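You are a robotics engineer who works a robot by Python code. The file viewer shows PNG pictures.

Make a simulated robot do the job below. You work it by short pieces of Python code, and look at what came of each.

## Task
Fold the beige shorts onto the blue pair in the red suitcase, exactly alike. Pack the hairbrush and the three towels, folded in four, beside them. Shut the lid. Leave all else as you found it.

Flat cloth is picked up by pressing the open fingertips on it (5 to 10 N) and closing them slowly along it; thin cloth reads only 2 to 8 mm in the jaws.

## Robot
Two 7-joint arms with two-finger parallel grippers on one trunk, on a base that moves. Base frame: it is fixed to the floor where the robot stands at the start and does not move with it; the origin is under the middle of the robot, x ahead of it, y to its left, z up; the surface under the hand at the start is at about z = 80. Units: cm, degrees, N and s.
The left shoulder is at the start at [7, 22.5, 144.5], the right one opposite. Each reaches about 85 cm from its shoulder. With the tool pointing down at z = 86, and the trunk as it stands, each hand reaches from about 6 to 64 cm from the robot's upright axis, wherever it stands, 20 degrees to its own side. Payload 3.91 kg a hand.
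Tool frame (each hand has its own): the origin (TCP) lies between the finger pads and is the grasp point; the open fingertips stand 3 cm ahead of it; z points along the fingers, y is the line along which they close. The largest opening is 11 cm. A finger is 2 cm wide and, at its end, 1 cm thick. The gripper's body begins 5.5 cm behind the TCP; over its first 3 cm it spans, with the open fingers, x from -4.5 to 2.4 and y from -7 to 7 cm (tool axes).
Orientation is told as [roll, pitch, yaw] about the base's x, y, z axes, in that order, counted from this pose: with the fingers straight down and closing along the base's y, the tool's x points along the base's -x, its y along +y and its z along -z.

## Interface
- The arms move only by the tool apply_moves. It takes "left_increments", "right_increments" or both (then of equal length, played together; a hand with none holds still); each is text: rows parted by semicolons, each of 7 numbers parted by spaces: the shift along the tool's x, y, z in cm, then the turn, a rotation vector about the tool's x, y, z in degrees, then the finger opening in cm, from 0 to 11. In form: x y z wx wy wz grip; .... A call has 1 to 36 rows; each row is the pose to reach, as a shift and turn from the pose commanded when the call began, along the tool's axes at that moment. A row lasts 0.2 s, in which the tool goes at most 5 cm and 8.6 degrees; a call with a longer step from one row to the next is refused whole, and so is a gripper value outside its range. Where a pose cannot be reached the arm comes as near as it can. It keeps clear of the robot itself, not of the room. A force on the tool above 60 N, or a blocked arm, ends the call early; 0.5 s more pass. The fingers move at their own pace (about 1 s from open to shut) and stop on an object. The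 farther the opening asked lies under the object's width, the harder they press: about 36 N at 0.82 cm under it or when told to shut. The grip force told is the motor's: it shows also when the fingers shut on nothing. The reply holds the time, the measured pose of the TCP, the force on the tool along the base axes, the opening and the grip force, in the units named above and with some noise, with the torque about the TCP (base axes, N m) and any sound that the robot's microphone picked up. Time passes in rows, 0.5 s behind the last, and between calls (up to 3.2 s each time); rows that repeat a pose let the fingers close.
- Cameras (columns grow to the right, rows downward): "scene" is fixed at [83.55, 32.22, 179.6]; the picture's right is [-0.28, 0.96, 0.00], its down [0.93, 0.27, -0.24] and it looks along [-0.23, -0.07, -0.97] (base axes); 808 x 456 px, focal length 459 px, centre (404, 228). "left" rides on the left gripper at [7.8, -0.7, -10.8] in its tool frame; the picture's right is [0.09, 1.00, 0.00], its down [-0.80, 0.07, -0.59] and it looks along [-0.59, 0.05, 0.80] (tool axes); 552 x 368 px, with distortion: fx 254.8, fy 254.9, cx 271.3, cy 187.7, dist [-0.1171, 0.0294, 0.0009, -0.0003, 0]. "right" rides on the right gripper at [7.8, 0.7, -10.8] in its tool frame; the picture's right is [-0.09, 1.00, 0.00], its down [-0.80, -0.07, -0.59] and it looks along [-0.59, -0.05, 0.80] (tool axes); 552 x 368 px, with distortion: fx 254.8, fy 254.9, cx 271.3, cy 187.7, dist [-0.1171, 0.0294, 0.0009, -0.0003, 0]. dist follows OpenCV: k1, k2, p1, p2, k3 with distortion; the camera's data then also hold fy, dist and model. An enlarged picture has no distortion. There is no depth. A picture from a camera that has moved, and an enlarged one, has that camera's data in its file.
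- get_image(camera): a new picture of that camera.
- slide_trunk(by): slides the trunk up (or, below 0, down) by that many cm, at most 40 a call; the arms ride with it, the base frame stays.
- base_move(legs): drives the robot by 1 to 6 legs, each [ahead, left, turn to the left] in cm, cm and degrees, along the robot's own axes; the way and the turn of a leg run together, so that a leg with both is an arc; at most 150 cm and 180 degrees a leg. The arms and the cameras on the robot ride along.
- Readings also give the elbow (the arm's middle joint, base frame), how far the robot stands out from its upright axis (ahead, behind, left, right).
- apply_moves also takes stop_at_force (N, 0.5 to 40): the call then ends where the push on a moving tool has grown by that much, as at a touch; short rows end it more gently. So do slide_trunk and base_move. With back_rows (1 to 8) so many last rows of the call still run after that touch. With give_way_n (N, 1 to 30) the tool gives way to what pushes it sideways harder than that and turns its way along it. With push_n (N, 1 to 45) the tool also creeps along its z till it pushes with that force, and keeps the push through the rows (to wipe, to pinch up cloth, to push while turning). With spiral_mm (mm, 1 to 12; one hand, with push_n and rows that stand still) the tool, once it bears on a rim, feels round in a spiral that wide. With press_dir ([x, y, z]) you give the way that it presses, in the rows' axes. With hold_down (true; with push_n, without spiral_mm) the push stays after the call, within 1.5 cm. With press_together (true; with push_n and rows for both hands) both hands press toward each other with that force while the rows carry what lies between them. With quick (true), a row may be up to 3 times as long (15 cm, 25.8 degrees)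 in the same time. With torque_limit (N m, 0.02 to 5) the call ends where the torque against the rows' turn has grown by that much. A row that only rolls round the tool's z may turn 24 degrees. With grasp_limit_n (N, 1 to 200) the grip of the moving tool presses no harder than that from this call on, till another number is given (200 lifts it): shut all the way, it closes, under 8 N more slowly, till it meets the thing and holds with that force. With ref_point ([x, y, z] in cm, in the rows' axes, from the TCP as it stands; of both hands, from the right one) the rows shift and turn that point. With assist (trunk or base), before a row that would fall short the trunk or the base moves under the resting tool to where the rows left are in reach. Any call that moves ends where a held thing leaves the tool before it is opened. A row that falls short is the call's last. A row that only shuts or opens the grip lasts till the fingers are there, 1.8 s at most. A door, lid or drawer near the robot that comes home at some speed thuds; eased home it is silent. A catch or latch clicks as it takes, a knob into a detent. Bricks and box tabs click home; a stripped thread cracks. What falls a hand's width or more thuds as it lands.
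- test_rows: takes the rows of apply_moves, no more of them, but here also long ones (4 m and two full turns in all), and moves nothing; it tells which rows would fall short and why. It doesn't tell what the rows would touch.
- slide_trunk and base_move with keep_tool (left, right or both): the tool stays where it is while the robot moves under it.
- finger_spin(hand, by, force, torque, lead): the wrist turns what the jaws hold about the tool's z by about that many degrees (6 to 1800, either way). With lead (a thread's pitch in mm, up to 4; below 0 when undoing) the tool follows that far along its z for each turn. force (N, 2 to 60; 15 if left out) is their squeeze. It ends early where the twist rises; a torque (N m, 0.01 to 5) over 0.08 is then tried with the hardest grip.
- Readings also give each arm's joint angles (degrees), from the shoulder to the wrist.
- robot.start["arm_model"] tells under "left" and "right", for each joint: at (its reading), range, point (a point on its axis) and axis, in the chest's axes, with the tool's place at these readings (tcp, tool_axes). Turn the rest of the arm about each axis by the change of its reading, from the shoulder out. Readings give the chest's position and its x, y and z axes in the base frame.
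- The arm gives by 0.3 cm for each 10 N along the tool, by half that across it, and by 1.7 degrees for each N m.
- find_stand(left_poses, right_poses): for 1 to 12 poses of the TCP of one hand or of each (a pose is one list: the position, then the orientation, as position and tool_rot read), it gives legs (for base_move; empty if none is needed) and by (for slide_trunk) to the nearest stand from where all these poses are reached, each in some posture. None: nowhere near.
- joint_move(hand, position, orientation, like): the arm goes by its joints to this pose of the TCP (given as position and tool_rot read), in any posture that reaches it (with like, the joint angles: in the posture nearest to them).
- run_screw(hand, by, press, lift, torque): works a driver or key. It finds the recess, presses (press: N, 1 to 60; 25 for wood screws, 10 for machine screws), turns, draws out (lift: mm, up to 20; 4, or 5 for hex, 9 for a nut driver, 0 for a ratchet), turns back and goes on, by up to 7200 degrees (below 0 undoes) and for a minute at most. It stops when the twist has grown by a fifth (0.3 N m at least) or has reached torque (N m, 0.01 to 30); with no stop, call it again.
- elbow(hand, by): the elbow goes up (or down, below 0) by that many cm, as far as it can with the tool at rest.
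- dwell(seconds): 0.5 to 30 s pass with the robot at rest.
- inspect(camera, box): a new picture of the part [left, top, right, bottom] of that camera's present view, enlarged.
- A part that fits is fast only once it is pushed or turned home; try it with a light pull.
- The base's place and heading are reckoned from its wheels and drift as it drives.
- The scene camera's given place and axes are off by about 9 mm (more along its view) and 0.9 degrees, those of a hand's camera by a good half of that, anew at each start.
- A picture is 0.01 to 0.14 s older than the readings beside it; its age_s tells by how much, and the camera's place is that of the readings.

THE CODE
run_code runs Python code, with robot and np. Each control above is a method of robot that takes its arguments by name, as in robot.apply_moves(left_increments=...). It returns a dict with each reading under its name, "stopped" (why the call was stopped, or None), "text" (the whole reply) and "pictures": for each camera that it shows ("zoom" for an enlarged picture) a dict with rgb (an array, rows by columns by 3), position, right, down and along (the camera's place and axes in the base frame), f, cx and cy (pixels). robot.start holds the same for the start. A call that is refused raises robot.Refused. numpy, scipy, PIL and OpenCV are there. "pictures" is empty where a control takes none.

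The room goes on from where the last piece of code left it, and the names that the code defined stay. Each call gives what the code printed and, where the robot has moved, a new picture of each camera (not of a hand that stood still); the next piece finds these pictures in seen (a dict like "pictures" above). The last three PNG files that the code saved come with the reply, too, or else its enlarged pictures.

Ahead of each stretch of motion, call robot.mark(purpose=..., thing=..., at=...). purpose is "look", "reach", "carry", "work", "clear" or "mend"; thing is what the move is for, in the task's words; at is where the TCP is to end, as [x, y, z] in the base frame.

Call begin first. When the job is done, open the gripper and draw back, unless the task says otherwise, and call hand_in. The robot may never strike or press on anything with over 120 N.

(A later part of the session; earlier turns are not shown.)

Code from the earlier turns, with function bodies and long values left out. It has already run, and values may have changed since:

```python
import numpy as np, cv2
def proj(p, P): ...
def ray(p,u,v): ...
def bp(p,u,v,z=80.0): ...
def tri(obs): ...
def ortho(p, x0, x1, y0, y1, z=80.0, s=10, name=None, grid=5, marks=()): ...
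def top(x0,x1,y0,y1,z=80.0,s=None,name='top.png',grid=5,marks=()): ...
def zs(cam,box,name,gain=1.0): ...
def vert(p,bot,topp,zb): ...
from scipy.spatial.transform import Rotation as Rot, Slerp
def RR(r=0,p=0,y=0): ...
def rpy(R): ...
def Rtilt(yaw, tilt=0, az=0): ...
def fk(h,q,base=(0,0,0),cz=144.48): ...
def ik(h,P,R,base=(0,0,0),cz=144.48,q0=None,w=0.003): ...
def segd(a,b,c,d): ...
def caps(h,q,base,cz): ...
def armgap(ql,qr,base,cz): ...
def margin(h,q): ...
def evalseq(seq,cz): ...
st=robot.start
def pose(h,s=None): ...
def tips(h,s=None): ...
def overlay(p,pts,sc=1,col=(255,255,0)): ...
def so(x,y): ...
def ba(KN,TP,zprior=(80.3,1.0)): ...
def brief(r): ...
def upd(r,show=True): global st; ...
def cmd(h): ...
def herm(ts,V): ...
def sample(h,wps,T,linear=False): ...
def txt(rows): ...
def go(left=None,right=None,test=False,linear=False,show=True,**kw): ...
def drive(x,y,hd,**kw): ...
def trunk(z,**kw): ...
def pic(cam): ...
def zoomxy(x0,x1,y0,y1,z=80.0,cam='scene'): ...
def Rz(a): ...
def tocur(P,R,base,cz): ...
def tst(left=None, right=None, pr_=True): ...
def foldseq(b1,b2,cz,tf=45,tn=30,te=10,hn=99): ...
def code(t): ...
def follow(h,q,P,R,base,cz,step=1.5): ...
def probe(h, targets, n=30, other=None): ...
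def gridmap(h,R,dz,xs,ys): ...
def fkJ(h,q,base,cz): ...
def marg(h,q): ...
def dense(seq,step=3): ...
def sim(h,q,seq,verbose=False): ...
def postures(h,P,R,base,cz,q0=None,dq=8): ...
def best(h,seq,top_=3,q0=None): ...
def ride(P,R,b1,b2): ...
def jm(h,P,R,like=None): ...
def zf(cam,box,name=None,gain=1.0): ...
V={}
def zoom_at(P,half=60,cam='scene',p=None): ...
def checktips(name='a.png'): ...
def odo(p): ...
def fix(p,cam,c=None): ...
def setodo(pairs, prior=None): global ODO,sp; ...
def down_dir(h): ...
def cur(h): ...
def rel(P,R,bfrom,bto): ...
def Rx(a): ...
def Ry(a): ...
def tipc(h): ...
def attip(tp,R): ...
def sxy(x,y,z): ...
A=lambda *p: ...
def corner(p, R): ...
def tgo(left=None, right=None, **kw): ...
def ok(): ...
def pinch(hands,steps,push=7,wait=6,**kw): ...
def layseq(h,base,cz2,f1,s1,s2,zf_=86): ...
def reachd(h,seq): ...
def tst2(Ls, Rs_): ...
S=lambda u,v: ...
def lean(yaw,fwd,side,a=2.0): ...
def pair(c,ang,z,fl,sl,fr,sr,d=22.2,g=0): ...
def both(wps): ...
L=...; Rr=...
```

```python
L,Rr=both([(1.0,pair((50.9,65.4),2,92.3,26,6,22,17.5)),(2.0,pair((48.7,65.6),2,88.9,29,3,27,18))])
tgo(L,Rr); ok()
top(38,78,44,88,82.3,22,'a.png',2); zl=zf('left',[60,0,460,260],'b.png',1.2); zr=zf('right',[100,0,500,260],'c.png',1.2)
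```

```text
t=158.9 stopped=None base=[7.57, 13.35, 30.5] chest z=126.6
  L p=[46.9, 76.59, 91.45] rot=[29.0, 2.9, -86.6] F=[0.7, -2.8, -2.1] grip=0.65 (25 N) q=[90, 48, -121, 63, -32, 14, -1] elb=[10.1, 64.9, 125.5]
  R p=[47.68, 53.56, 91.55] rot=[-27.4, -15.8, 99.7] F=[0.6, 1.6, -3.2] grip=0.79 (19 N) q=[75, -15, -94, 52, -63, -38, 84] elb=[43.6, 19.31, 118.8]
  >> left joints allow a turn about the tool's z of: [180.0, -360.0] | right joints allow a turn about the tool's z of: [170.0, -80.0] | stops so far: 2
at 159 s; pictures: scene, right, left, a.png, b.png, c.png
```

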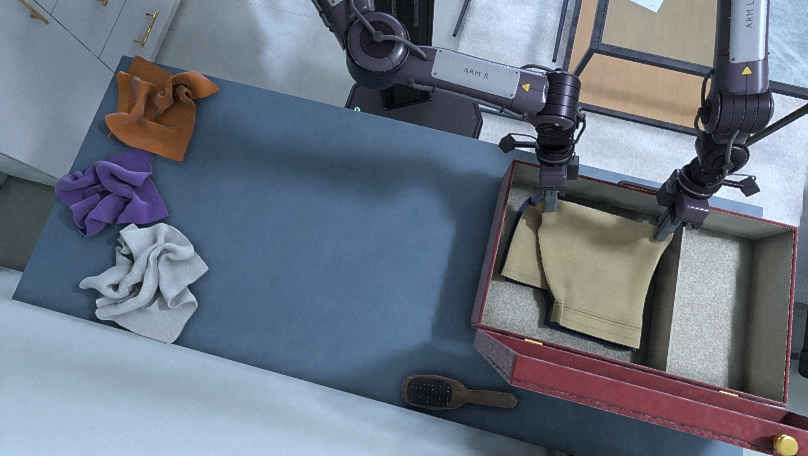

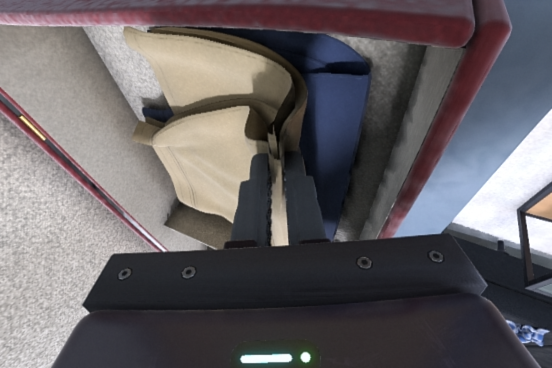

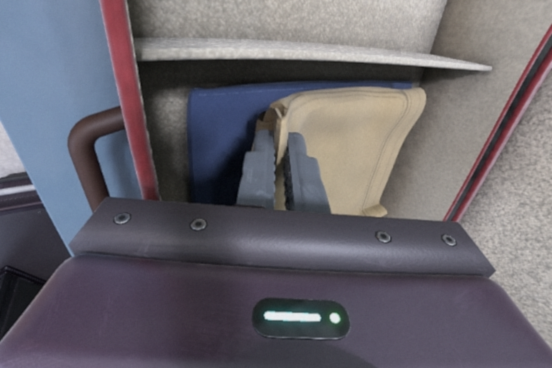

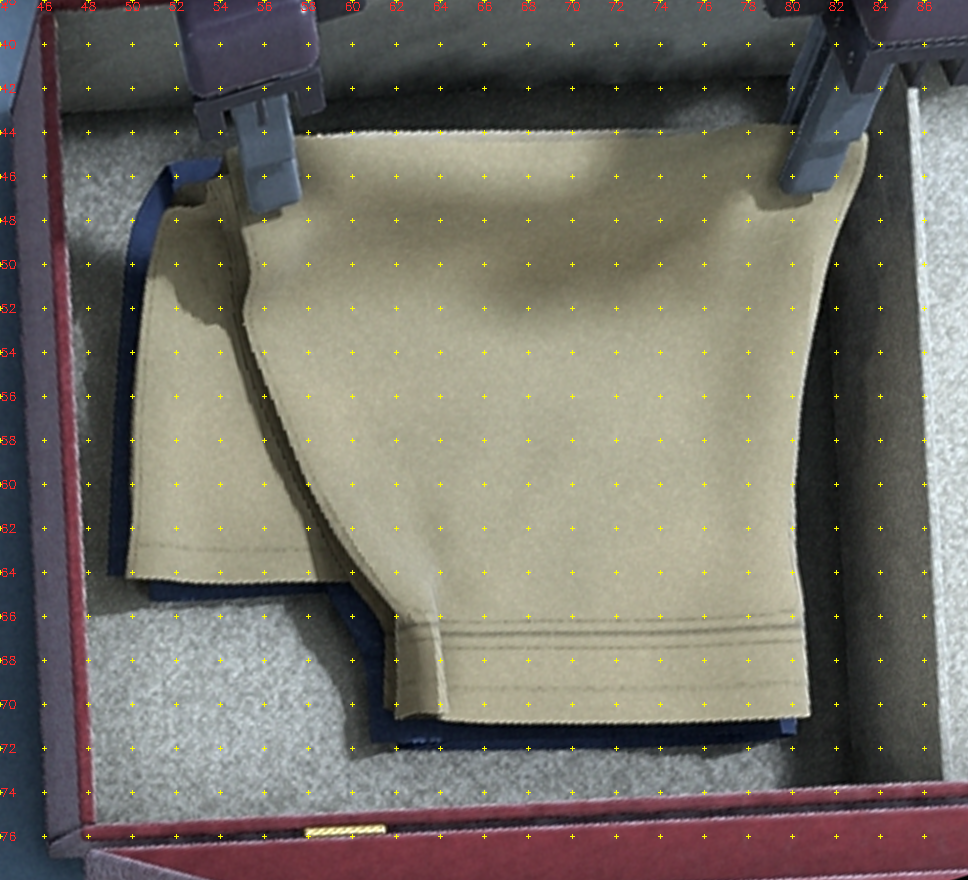

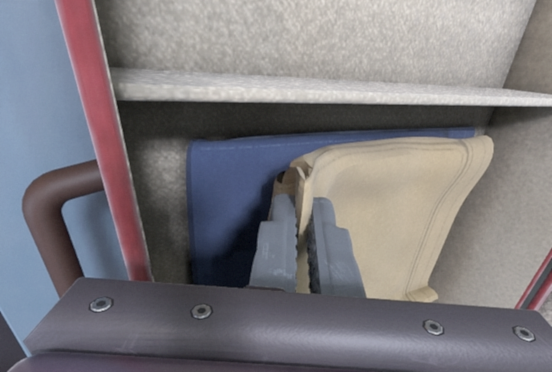

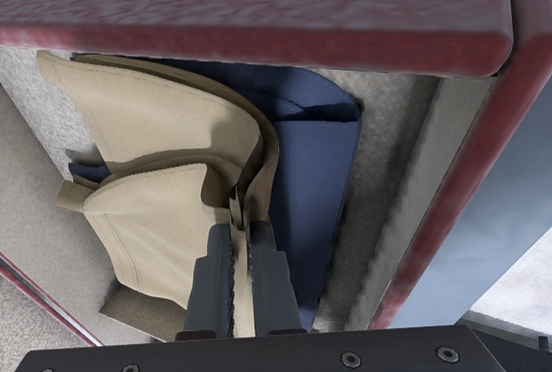

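```python
robot.mark(purpose='clear',thing='beige shorts',at=[44,76,103])
L,Rr=both([(0.8,pair((48.0,65.5),2,88.0,27,3,25,18,g=0)),(1.0,pair((48.05,65.5),2,88.05,27,3,25,18,g=3.2)),(1.8,pair((48.2,65.5),2,88.3,27,3,25,18,g=3.2)),(2.8,pair((46.8,65.2),2,92.2,25,3,22,18,g=3.2)),(3.8,pair((47,64),2,101,25,6,22,18,d=25,g=3.2))])
tgo(L,Rr); ok()
top(38,78,44,88,82.3,22,'a.png',2); zl=zf('left',[60,0,460,260],'b.png',1.2); zr=zf('right',[100,0,500,260],'c.png',1.2)
```

```text
t=163.8 stopped=None base=[7.57, 13.35, 30.5] chest z=126.3
  L p=[45.33, 76.26, 103.54] rot=[25.2, 5.7, -85.7] F=[0.4, -1.1, -1.8] grip=3.24 (0 N) q=[109, 52, -121, 73, -51, 12, -1] elb=[7.2, 65.1, 131.4]
  R p=[46.32, 50.65, 103.76] rot=[-22.4, -16.4, 98.5] F=[0.4, 1.3, -3.0] grip=3.20 (0 N) q=[93, -10, -91, 69, -79, -22, 102] elb=[46.6, 17.8, 127.5]
  >> left joints allow a turn about the tool's z of: [180.0, -180.0] | right joints allow a turn about the tool's z of: [70.0, -200.0] | stops so far: 2
at 164 s; pictures: scene, right, left, a.png, b.png, c.png
```

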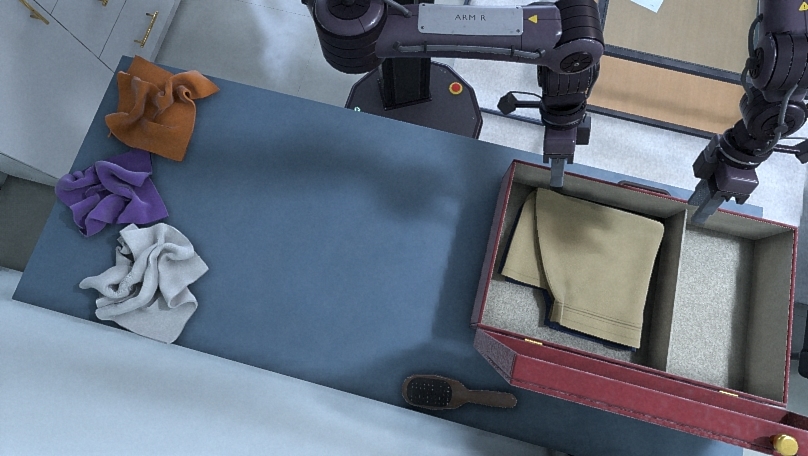

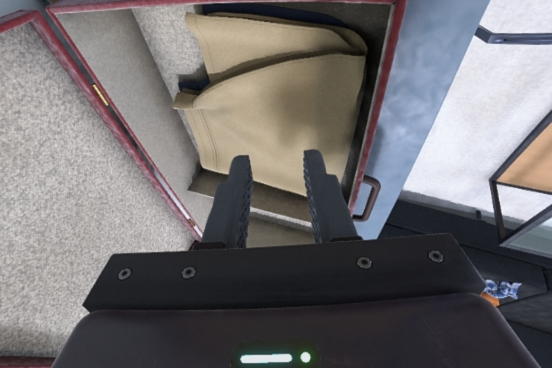

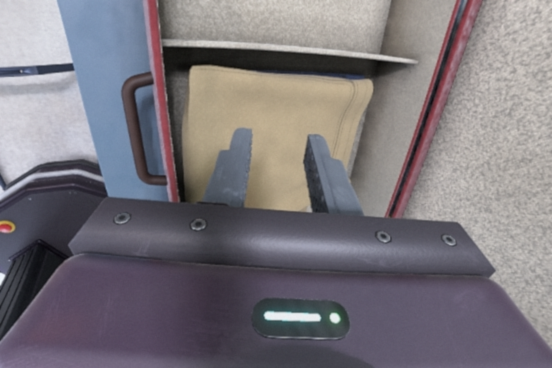

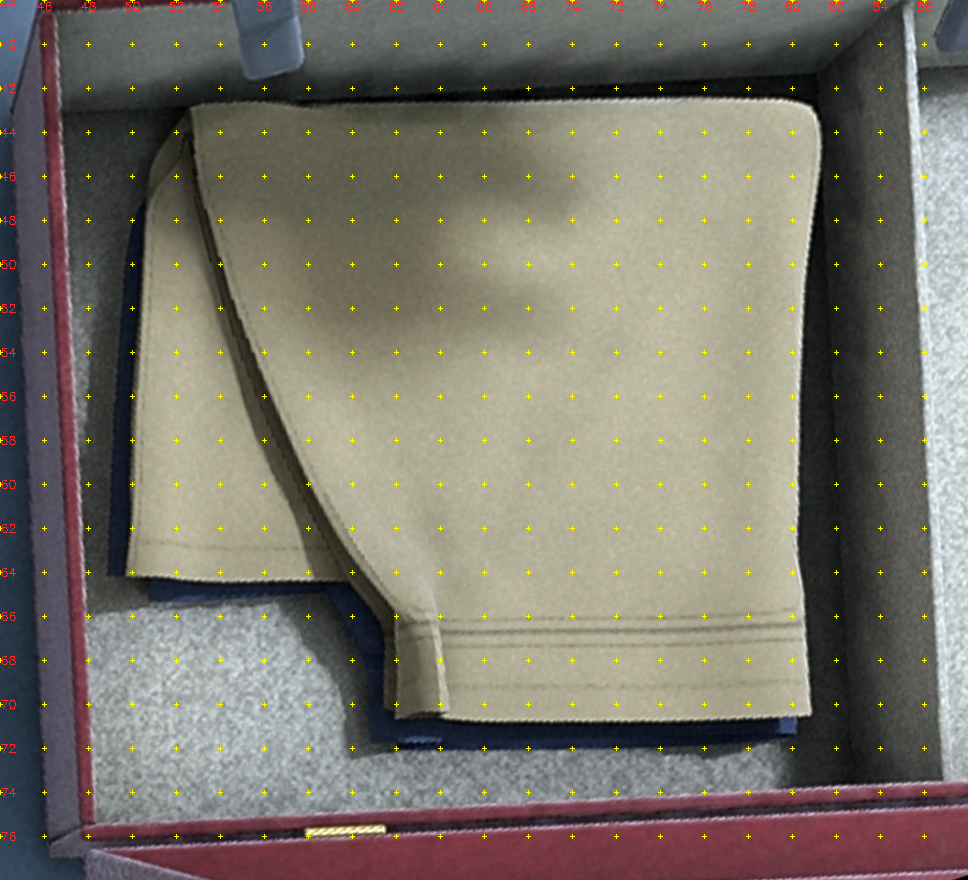

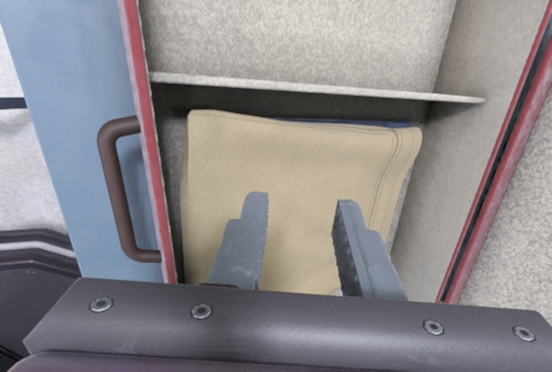

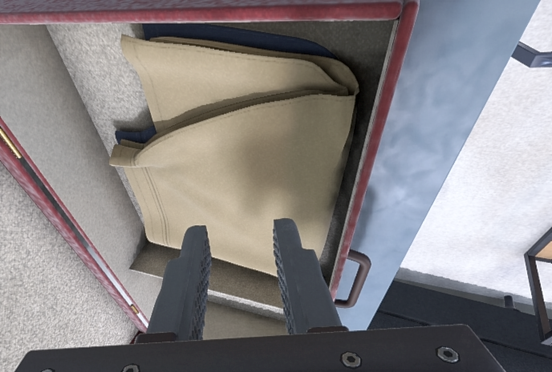

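```python
zr=zf('right',[155,65,225,125],'a.png',1.2); zs_=zf('scene',[535,295,585,335],'b.png',1.2); V['l7']=pic('left'); V['r7']=pic('right')
```

```text
at 164 s; pictures: a.png, b.png
```

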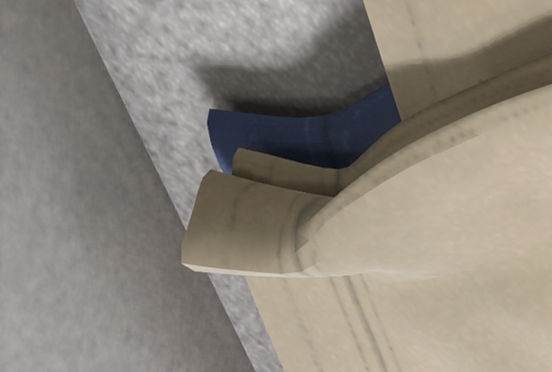

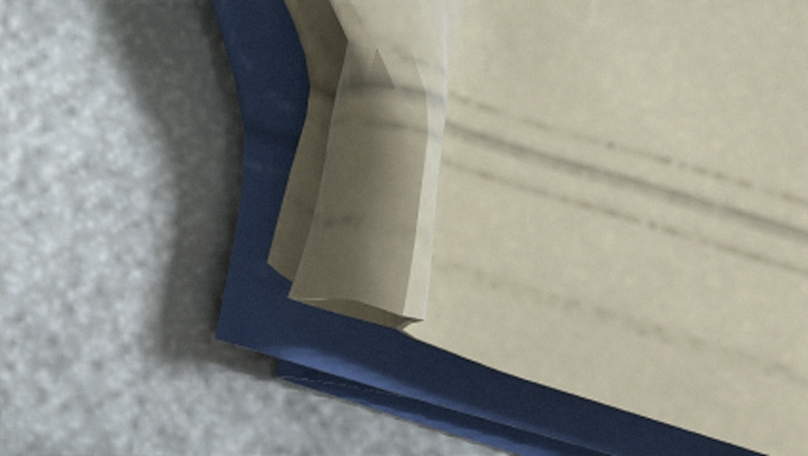

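```python
for n,a,b in (('tip',(415,318),(183,266)),('base',(290,297),(210,171)),('lower',(268,263),(238,149)),('blue',(217,338),(209,110))):
    X,e=tri([(zs_,)+a,(zr,)+b]); print(n,X.round(2),np.round(e,2))
def aim(az,tilt,flip=False):
    # fingers lean by tilt toward azimuth az, jaws level; flip: camera on the upper side
    return Rz(az)@Ry(-tilt)@RR(0,0,180 if flip else 0)
for R in (aim(20,42,True),aim(20,42,False),aim(10,40,True)):
    seq=[cur('left'),(attip((66,68,92),R),R,cur('left')[2],126.3),(attip((68.5,66,85),R),R,cur('left')[2],126.3),(attip((68.5,61,84),R),R,cur('left')[2],126.3)]
    tst([(s[0],s[1]) for s in seq[1:]],[(np.array([45,25,104.]),lean(90,10,10))]*3)
```

```text
tip [70.78 63.23 85.29] [0.16 0.16]
base [70.77 61.74 82.98] [0.11 0.11]
lower [70.2  61.43 82.26] [0.1 0.1]
blue [71.68 61.14 81.2 ] [0.11 0.11]
every row is in reach
every row is in reach
every row is in reach
at 164 s; pictures: scene
```

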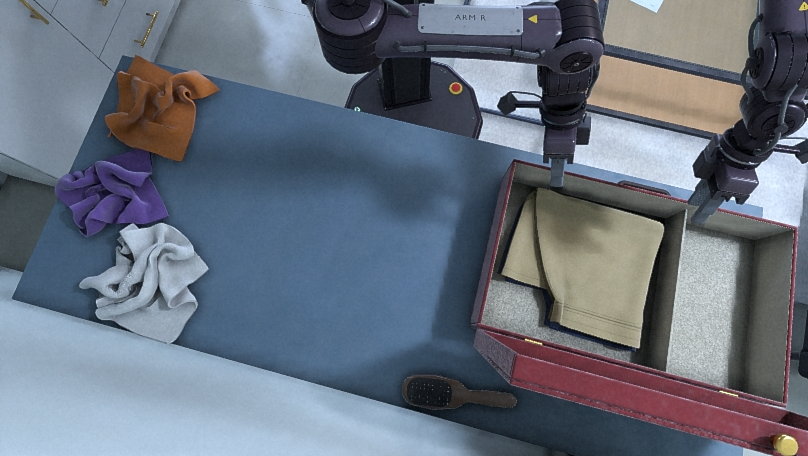

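```python
robot.mark(purpose='work',thing='beige shorts',at=[67,60.7,84.8])
R=aim(12,42,False); C=lambda y,z,x=68.2: corner((x,y,z),R)
L=[(1.8,C(70,94,62),Rz(-20)@aim(25,40,False),0.4),(3.0,C(66,86.3),R,0.4),(3.6,C(64.4,84.6),R,0.4),(4.0,C(63,84.9),R,0.4),(4.4,C(61.6,84.4),R,0.4),(4.8,C(61,83.2),R,0.4),(5.4,C(61,81.9),R,0.4),(6.0,C(61,81.9),R,0.4),(7.2,C(61,90,67),R,0.4)]
Rr=[(3.0,(56,22,103),Rtilt(60,15,45),3.2)]
go(L,Rr,test=True)
```

```text
left 36 rows, max step 2.7 cm 15.2 deg
right 36 rows, max step 3.0 cm 3.8 deg
every row is in reach
at 164 s; pictures: scene
```

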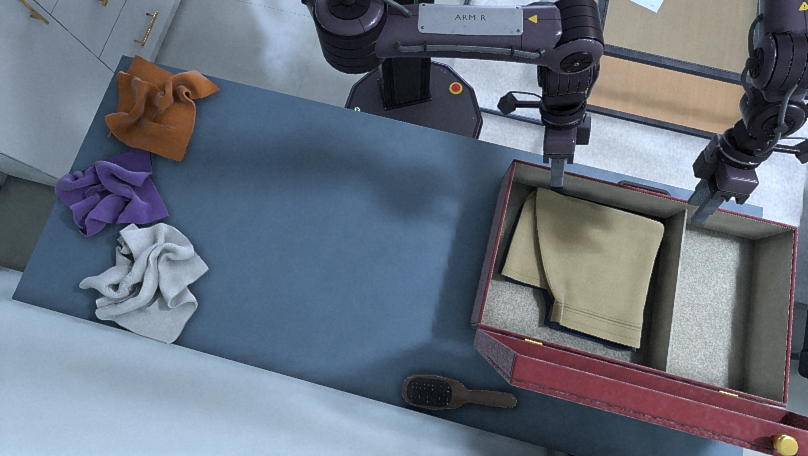

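```python
R=aim(12,42,True); C=lambda y,z,x=68.2: corner((x,y,z),R)
P0,R00=cmd('left'); Rm=R00@Rot.from_rotvec(Rot.from_matrix(R00.T@R).as_rotvec()*0.6).as_matrix()
L=[(1.8,(58,70,99),Rm,0.4),(3.6,C(65.5,86.3),R,0.4)]
Rr=[(3.0,(56,22,103),Rtilt(60,15,45),3.2)]
go(L,Rr,test=True); tgo(L,Rr); ok()
L=[(0.6,C(64.3,84.6),R,0.4),(1.0,C(63,84.9),R,0.4),(1.4,C(61.6,84.4),R,0.4),(1.8,C(61,83.2),R,0.4),(2.4,C(61,81.9),R,0.4),(3.0,C(61,81.9),R,0.4),(3.8,C(61,88,67.5),R,0.4),(5.2,(57,50,101),aim(12,42,True),0.4)]
tgo(L); ok()
top(38,78,44,88,82.3,22,'a.png',2);
```

```text
left 18 rows, max step 2.2 cm 7.3 deg
right 18 rows, max step 3.0 cm 3.8 deg
every row is in reach
t=168.3 stopped=None base=[7.57, 13.35, 30.5] chest z=126.5
  L p=[66.94, 65.26, 89.09] rot=[-0.2, 42.3, -168.3] F=[0.9, -0.7, -0.6] grip=0.43 (0 N) q=[81, 14, -126, 36, -16, 9, -64] elb=[24.3, 55.4, 120.3]
  R p=[55.72, 22.06, 103.25] rot=[-3.7, -14.0, 60.3] F=[1.6, 1.5, -2.7] grip=3.20 (0 N) q=[110, 42, -109, 116, -72, -1, 133] elb=[53.6, -8.0, 133.8]
  >> left joints allow a turn about the tool's z of: [120.0, -360.0] | right joints allow a turn about the tool's z of: [40.0, -310.0] | stops so far: 2
t=173.8 stopped=None base=[7.57, 13.35, 30.5] chest z=126.5
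  L p=[56.96, 50.07, 100.89] rot=[0.1, 42.3, -168.2] F=[2.1, -1.3, -2.0] grip=0.36 (0 N) q=[104, 35, -120, 99, -35, -21, -50] elb=[15.9, 62.2, 131.2]
  R p=[55.76, 22.01, 103.3] rot=[-3.7, -14.0, 60.3] F=[1.0, 1.6, -3.2] grip=3.20 (0 N) q=[110, 42, -109, 116, -72, -1, 133] elb=[53.6, -8.0, 133.8]
  >> left joints allow a turn about the tool's z of: [140.0, -340.0] | stops so far: 2
at 174 s; pictures: scene, right, left, a.png
```

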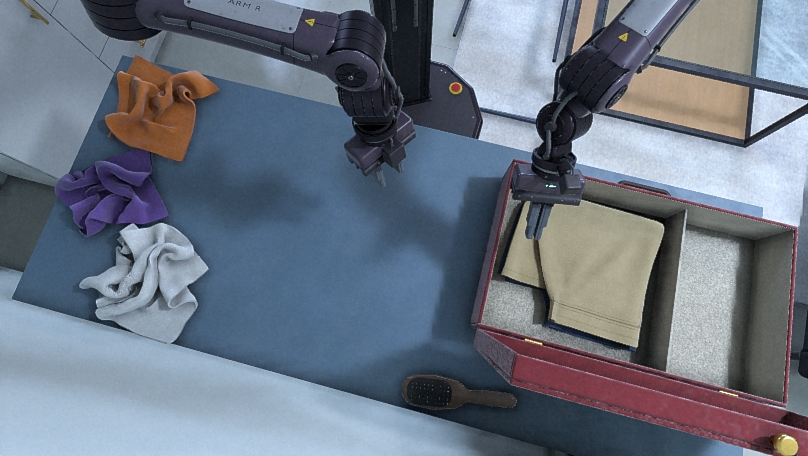

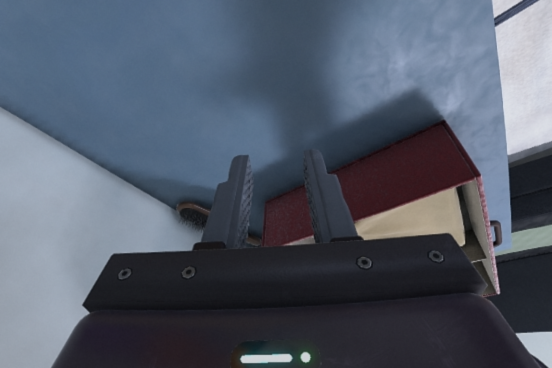

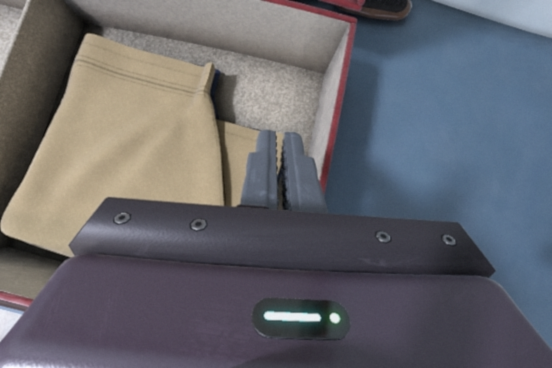

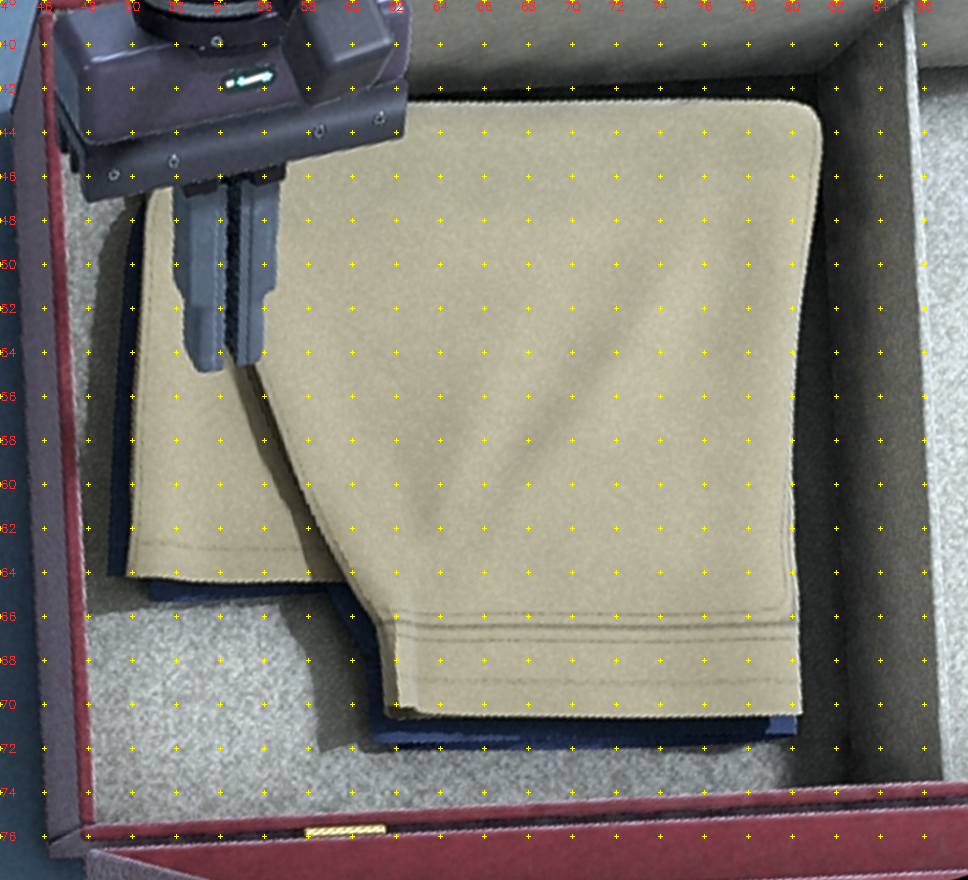

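```python
top(76,100,30,64,81.2,30,'a.png',2); top(36,80,78,112,80.6,20,'b.png',2); zf('scene',[395,365,525,420],'c.png',1.5);
for n,o in dict(bristle_tip=[(V['brush1'],121,277),(V['brush2'],106,226)]).items(): print(n,tri(o))
```

```text
bristle_tip (array([82.16527874, 34.11252249, 87.77505972]), [np.float64(0.20306409667536782), np.float64(0.20306409667539677)])
at 174 s; pictures: a.png, b.png, c.png
```

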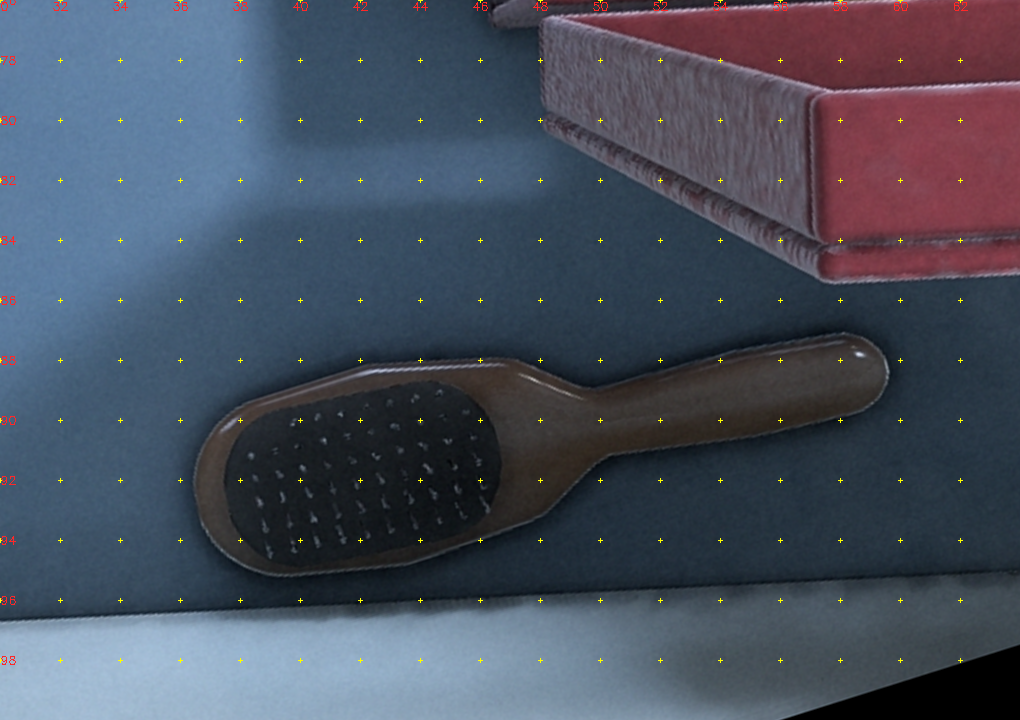

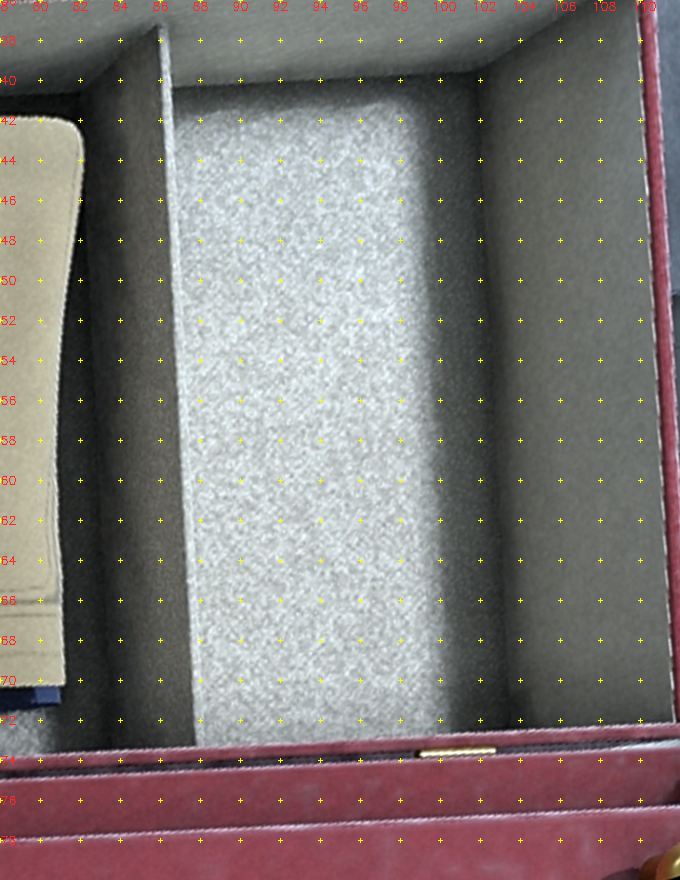

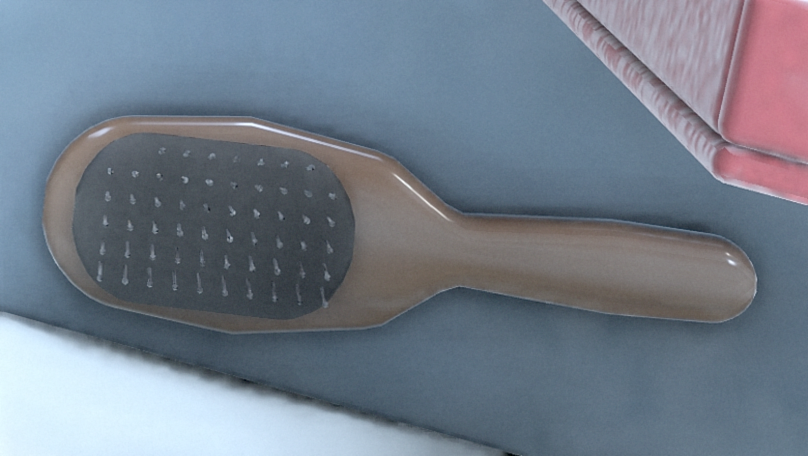

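```python
base=(15.5,3.3,-12); cz=121
for tl in (35,40):
    Rg=aim(55,tl); G=corner((91.3,40,80.2),Rg)
    Ls=[(G-[4,5,-8],Rg,base,cz),(G,Rg,base,cz),(G+[-8,-8,8],Rg,base,cz),((62,45,102),Rg,base,cz),(corner((59,85,98),Rg),Rg,base,cz),(corner((61,87.5,84),Rg),aim(53,tl),base,cz)]
    print(tl,reachd('left',[0,0]+Ls).round(1)); q=best('left',Ls,3)
    b=(st['chest position'][0]-0.55,st['chest position'][1]-0.12,30.5); P,R=ride(*cmd('left'),b,base)
    print(' from present posture',sim('left',st['left_joint angles'],[(P-[0,0,5.5],R,base,cz)]+Ls,True)[0])
    Pr,Rr_=ride(*cmd('right'),b,base); tst2(Ls,[(Pr-[0,0,5.5],Rr_,base,cz)]*len(Ls))
```

```text
35 [55.2 61.8 51.3 31.2 57.4 63.2]
   left (3.9, 'j6', '19/39') [ 35.  30. -12.  73. -15. -90.  80.]
   left (3.3, 'j6', '19/39') [ 35.  30. -12.  73. -22. -90.  85.]
   left (2.7, 'cam', '27/39') [ 34.  29. -13.  74.  -9. -90.  75.]
     [78.7 -0.7 95.5] [ 104.   34. -119.   98.  -37.  -20.  -49.] 28 j3 elb [ 55.  34. 126.]
     [86.8 34.3 91.2] [ 107.   29. -147.   65.  -59.   -1. -166.] 0 j3 elb [ 55.  32. 127.]
     [90.8 39.3 83.2] [  87.   24. -147.   36.  -49.    8. -172.] -11 reach elb [ 56.  29. 118.]
     [82.8 31.3 91.2] [ 110.   32. -143.   77.  -65.   -7. -160.] 4 j3 elb [ 55.  33. 128.]
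 from present posture (-14.4, 'reach', '31/53')
left hand would fall short: row 4, 5, 6 (row 4: joint 3, 5 at its end (1 is at the shoulder); short by 9.0 cm and 0.0 degrees; another posture of the arm reaches the last pose)
40 [54.6 61.3 50.8 30.3 56.  62.1]
   left (8.7, 'j6', '19/39') [ 34.  33. -19.  76. -13. -89.  83.]
   left (8.2, 'j6', '19/39') [ 35.  33. -18.  75. -19. -89.  88.]
   left (7.5, 'j6', '19/39') [ 35.  33. -18.  74. -25. -89.  94.]
     [78.7 -0.7 95.5] [ 104.   34. -119.   98.  -37.  -20.  -49.] 28 j3 elb [ 55.  34. 126.]
     [86.6 34.  91.1] [ 106.   28. -147.   66.  -61.   -6. -163.] 0 j3 elb [ 55.  31. 127.]
     [90.6 39.  83.1] [  87.   24. -147.   39.  -50.   -0. -171.] 0 j3 elb [ 56.  29. 118.]
     [82.6 31.  91.1] [ 108.   30. -142.   78.  -67.  -13. -156.] 5 j3 elb [ 55.  32. 128.]
 from present posture (-14.9, 'reach', '31/53')
left hand would fall short: row 4, 5, 6 (row 4: joint 3, 5 at its end (1 is at the shoulder); short by 9.7 cm and 0.0 degrees; another posture of the arm reaches the last pose)
at 174 s; pictures: scene
```

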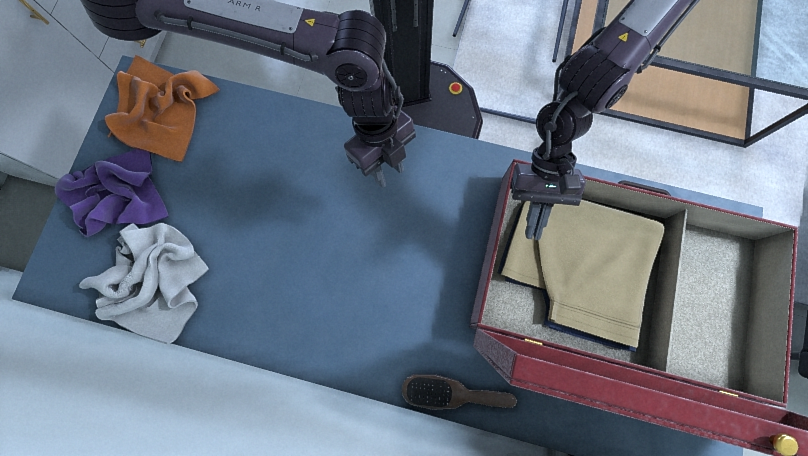

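```python
for flip in (True,False):
    tl=38; Rg=aim(55,tl,flip); G=corner((91.3,40,80.2),Rg); Rc=aim(75,tl,flip); Rp=aim(53,tl,flip)
    Ls=[(G-[4,5,-8],Rg,base,cz),(G,Rg,base,cz),(G+[-7,-14,3],Rg,base,cz),(G+[-7,-14,17],Rg,base,cz+14),((66,28,100),Rc,base,cz+14),((60,60,100),Rc,base,cz+14),(corner((61,87.5,98),Rp),Rp,base,cz+14),(corner((61,87.5,84),Rp),Rp,base,cz)]
    print(flip); q=best('left',Ls,3)
    if flip:
        print(' from present posture',sim('left',st['left_joint angles'],[(P-[0,0,5.5],R,base,cz)]+Ls,True)[0]); tst2(Ls,[(Pr-[0,0,5.5],Rr_,base,cz)]*len(Ls))
    else: sim('left',q,Ls,True)
```

```text
True
   left (1.5, 'j6', '21/47') [ 34.  32. -16.  75. -18. -90. -95.]
   left (1.4, 'j6', '21/47') [ 35.  32. -15.  74. -24. -89. -90.]
   left (1.4, 'j6', '21/47') [  34.   32.  -16.   75.  -11.  -90. -100.]
     [78.7 -0.7 95.5] [ 104.   34. -119.   98.  -37.  -20.  -49.] 28 j3 elb [ 55.  34. 126.]
     [86.7 34.1 91.2] [  95.   38. -117.   62.  -71.  -23.    2.] 13 j5 elb [ 55.  36. 122.]
     [90.7 39.1 83.2] [  81.   29. -120.   34.  -56.  -14.  -10.] 24 j4 elb [ 56.  31. 116.]
     [83.7 25.1 86.2] [  88.   29. -115.   62.  -75.  -27.   15.] 9 j5 elb [ 56.  31. 119.]
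     [ 83.7  25.1 100.2] [  88.   29. -115.   62.  -75.  -27.   15.] 9 j5 elb [ 56.  31. 133.]
     [ 66.  28. 100.] [ 102.   32. -136.  101.  -84.  -14.   65.] 0 j5 elb [ 55.  33. 139.]
     [ 60.  60. 100.] [ 124.  104. -140.   98.  -68.  -48.  -10.] 7 j3 elb [ 29.  53. 130.]
     [ 60.4  86.7 101. ] [ 104.   91. -147.   42.  -23.   10.  -53.] 0 j3 elb [ 34.  53. 134.]
     [60.4 86.7 87. ] [ 104.   91. -147.   42.  -23.   10.  -53.] 0 j3 elb [ 34.  53. 120.]
 from present posture (0.0, 'j5', '29/59')
every row is in reach
False
   left (1.5, 'j6', '21/47') [ 34.  32. -16.  75. -14. -90.  82.]
   left (1.5, 'j6', '21/47') [ 35.  32. -16.  74. -20. -89.  87.]
   left (1.3, 'j6', '21/47') [ 34.  31. -17.  75.  -8. -90.  77.]
     [86.7 34.1 91.2] [ 34.  32. -16.  75. -14. -90.  82.] 25 j6 elb [ 46.  35. 101.]
     [90.7 39.1 83.2] [ 42.  31. -25.  50. -10. -71.  81.] 40 j4 elb [ 48.  35. 103.]
     [83.7 25.1 86.2] [ 33.  28. -29.  77.  -7. -92.  90.] 23 j6 elb [45. 33. 99.]
     [ 83.7  25.1 100.2] [ 33.  28. -29.  77.  -7. -92.  90.] 23 j6 elb [ 45.  33. 113.]
     [ 66.  28. 100.] [   8.   38.  -25.  110.    4. -114.  104.] 1 j6 elb [ 36.  40. 111.]
     [ 60.  60. 100.] [-20.  26.  38. 105.   2. -82.  59.] 30 torso elb [ 22.  39. 110.]
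     [ 60.4  86.7 101. ] [  4.  51.  66.  41. -27. -49.  23.] 31 j4 elb [ 34.  47. 118.]
     [60.4 86.7 87. ] [  4.  51.  66.  41. -27. -49.  23.] 31 j4 elb [ 34.  47. 104.]
at 174 s; pictures: scene
```

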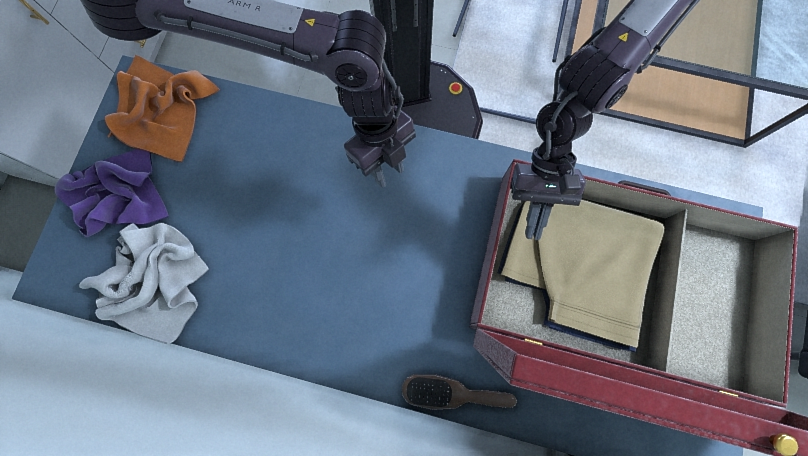

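```python
robot.mark(purpose='reach',thing='hairbrush',at=[87,34.5,90])
drive(15.5,5.8,-12); ok(); trunk(121.5); ok(); print(st['chest position'])
Rg=aim(55,38,True); G=corner((91.3,40,80.2),Rg)
L=[(2.6,G+[-3.2,-4.5,7],Rg,10.5)]
go(L,test=True); tgo(L); ok()
zl,zr=checktips('a.png'); V['l8']=pic('left'); ortho(V['l8'],76,100,26,62,81.2,28,'b.png',2)
```

```text
drive took 3.0 s for 11.2 cm
t=176.8 stopped=None base=[15.73, 5.19, -13.2] chest z=126.4
  L p=[77.12, -2.54, 100.75] rot=[0.2, 42.1, 148.1] F=[1.0, -3.2, -3.0] grip=0.36 (0 N) q=[106, 36, -119, 106, -38, -25, -46] elb=[55.3, 35.4, 132.2]
  R p=[56.93, -22.09, 103.18] rot=[-3.7, -14.0, 16.6] F=[2.0, -0.5, -1.2] grip=3.20 (0 N) q=[112, 48, -108, 124, -74, -2, 136] elb=[32.0, -43.5, 133.9]
  >> stops so far: 2
t=178.0 stopped=None base=[15.42, 5.13, -13.3] chest z=121.6
  L p=[76.75, -2.77, 95.99] rot=[0.2, 42.2, 148.1] F=[0.9, -1.4, -1.5] grip=0.36 (0 N) q=[105, 36, -118, 105, -38, -25, -46] elb=[55.3, 35.3, 127.2]
  R p=[56.7, -22.42, 98.31] rot=[-3.8, -14.0, 16.6] F=[1.1, -1.4, -0.9] grip=3.20 (0 N) q=[112, 47, -108, 123, -74, -2, 135] elb=[32.0, -43.4, 129.0]
  >> stops so far: 2
[17.36, 2.74, 121.56]
left 13 rows, max step 4.5 cm 10.0 deg
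every row is in reach
Traceback (most recent call last):
  File "code85", line 6, in <module>
    go(L,test=True); tgo(L); ok()
                     ~~~^^^
  File "code52", line 9, in tgo
    return go(left,right,**kw)
  File "code13", line 46, in go
    r=robot.apply_moves(**args,**kw)
Refused: row 5 steps farther than a row can; nothing moved
at 178 s; pictures: scene, right, left
```

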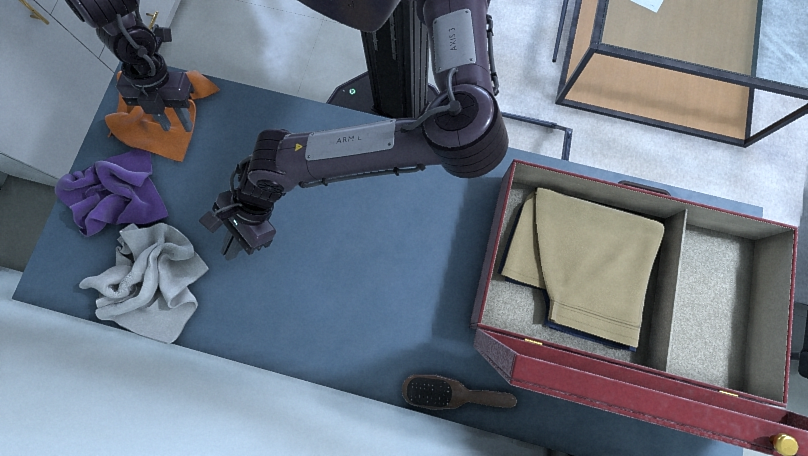

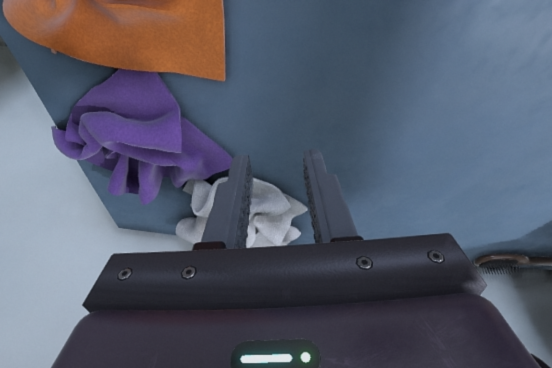

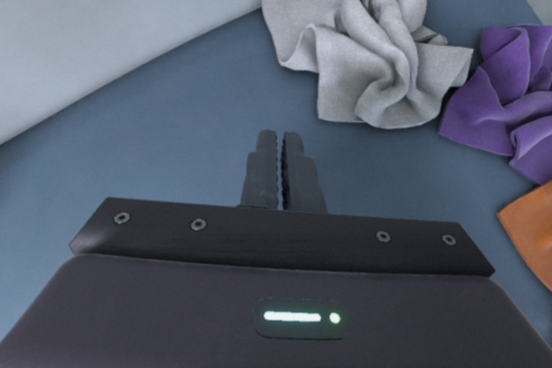

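```python
V['l9']=pic('left'); V['grey9']=zf('left',[255,0,480,140]); V['r9']=pic('right')
def tgo(left=None,right=None,dry=False,**kw):
    # stretch the time if a row is too long; run only if the rows test clear
    for it in range(30):
        T_=max(w[-1][0] for w in (left,right) if w); a={}; over=0
        for h,w in (('left',left),('right',right)):
            if w:
                rows=sample(h,w,T_,kw.get('linear',False))[0]; a[h+'_increments']=txt(rows)
                Rs=Rot.from_rotvec(np.radians(np.vstack([np.zeros(3),rows[:,3:6]]))); d=np.diff(np.vstack([np.zeros(7),rows]),axis=0)
                over=max(over,np.linalg.norm(d[:,:3],axis=1).max()/4.8,np.linalg.norm(d[:,3:6],axis=1).max()/8.3)
        if over<=1 or kw.get('quick'): break
        k=(T_+0.2)/T_; f=lambda w:[(e[0]*k,)+tuple(e[1:]) for e in w] if w else None
        left,right=f(left),f(right)
    if T_>7.21: raise RuntimeError('too long: %.1f s'%T_)
    t=robot.test_rows(**a)['text']
    if dry: print('%.1f s'%T_,t); return
    if 'every row' not in t: raise RuntimeError(t)
    return go(left,right,**kw)
tgo(L); ok()
zl,zr=checktips('a.png'); V['l8']=pic('left'); ortho(V['l8'],76,100,26,62,81.2,28,'b.png',2);
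```

```text
t=181.7 stopped=None base=[15.43, 5.13, -13.2] chest z=121.7
  L p=[87.74, 34.82, 90.02] rot=[-0.2, 38.0, -125.1] F=[0.1, -2.6, -2.0] grip=10.48 (0 N) q=[94, 43, -117, 66, -70, -25, 3] elb=[54.5, 38.6, 122.3]
  R p=[56.9, -22.33, 98.22] rot=[-3.8, -14.1, 16.6] F=[2.4, -0.6, -1.8] grip=3.20 (0 N) q=[112, 48, -108, 123, -73, -3, 135] elb=[31.8, -43.6, 128.9]
  >> left joints allow a turn about the tool's z of: [180.0, -360.0] | stops so far: 2
at 182 s; pictures: scene, left, a.png, b.png
```

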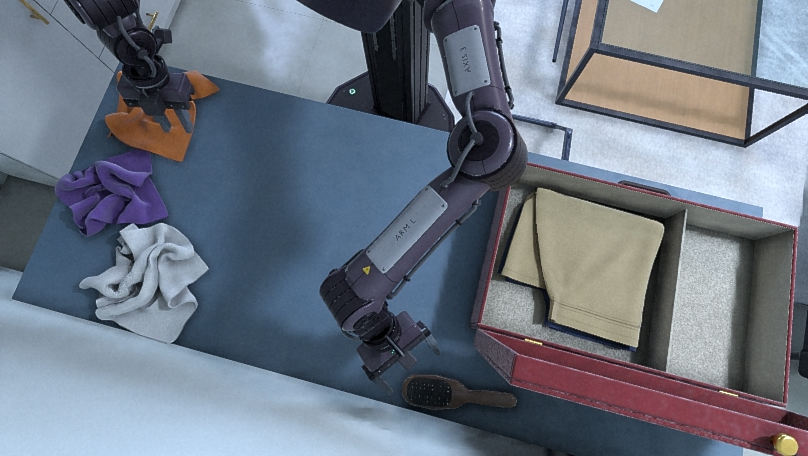

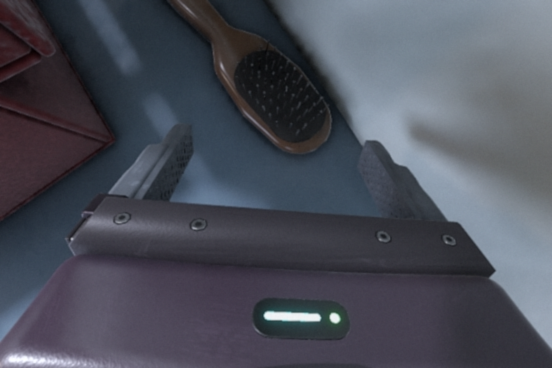

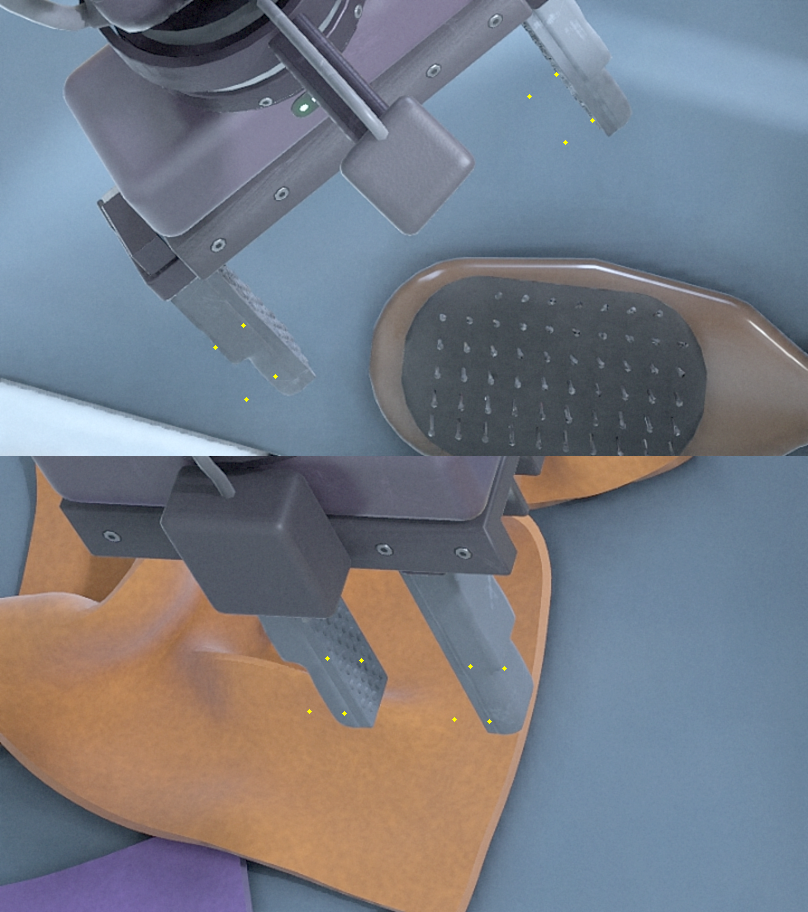

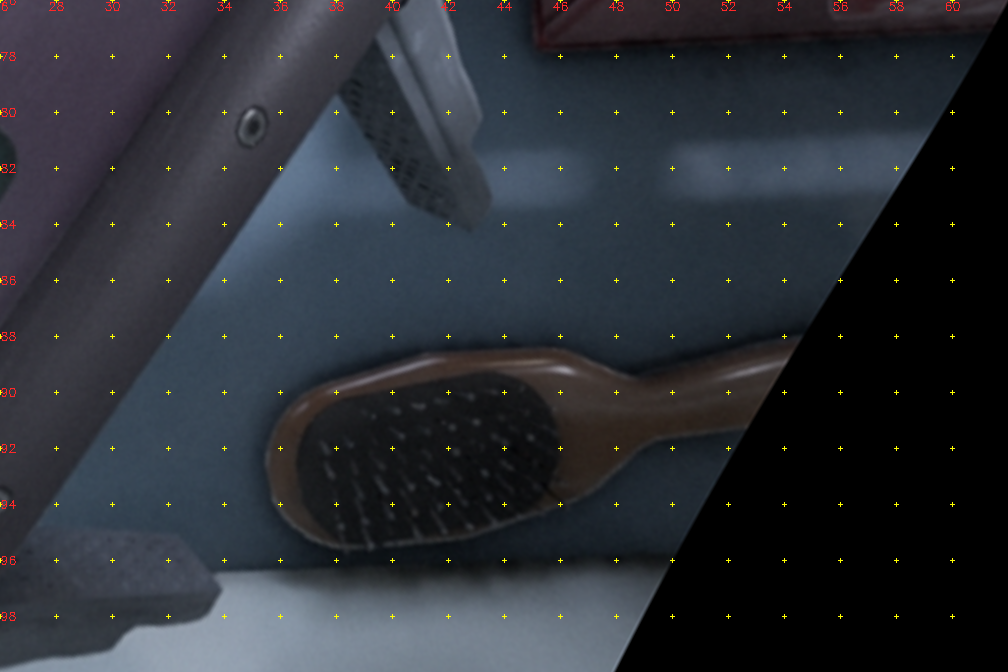

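```python
a=tips('left').mean(0); c=tips('right').mean(0)
setodo([(a[:2]+[-0.45,1.1],a),(c[:2]+[0.1,0.95],c)])
Rg=aim(48,38,True); G=corner((90.65,39.05,80.35),Rg)
robot.mark(purpose='reach',thing='hairbrush',at=G.round(1).tolist())
tgo([(1.4,G+[-0.4,-0.5,3.0],Rg,10.2)],show=False); ok()
tgo([(1.4,G,Rg,10.2)],stop_at_force=7)
V['l8']=pic('left'); zf('left',[130,30,430,230],'a.png',1.5); top(78,100,26,62,81.2,28,'b.png',2);
```

```text
ODO [0.26 0.36 0.49]
t=186.0 stopped=None base=[15.43, 5.13, -13.2] chest z=121.7
  L p=[89.93, 38.48, 83.36] rot=[0.2, 38.0, -131.8] F=[1.9, -2.2, -3.1] grip=10.15 (0 N) q=[87, 43, -120, 57, -52, -22, -10] elb=[54.3, 38.7, 119.1]
  R p=[56.91, -22.31, 98.22] rot=[-3.8, -14.1, 16.6] F=[2.4, -0.6, -1.9] grip=3.20 (0 N) q=[112, 48, -108, 123, -73, -3, 135] elb=[31.8, -43.6, 128.9]
  >> left joints allow a turn about the tool's z of: [170.0, -360.0] | stops so far: 2
at 186 s; pictures: scene, left, a.png, b.png
```

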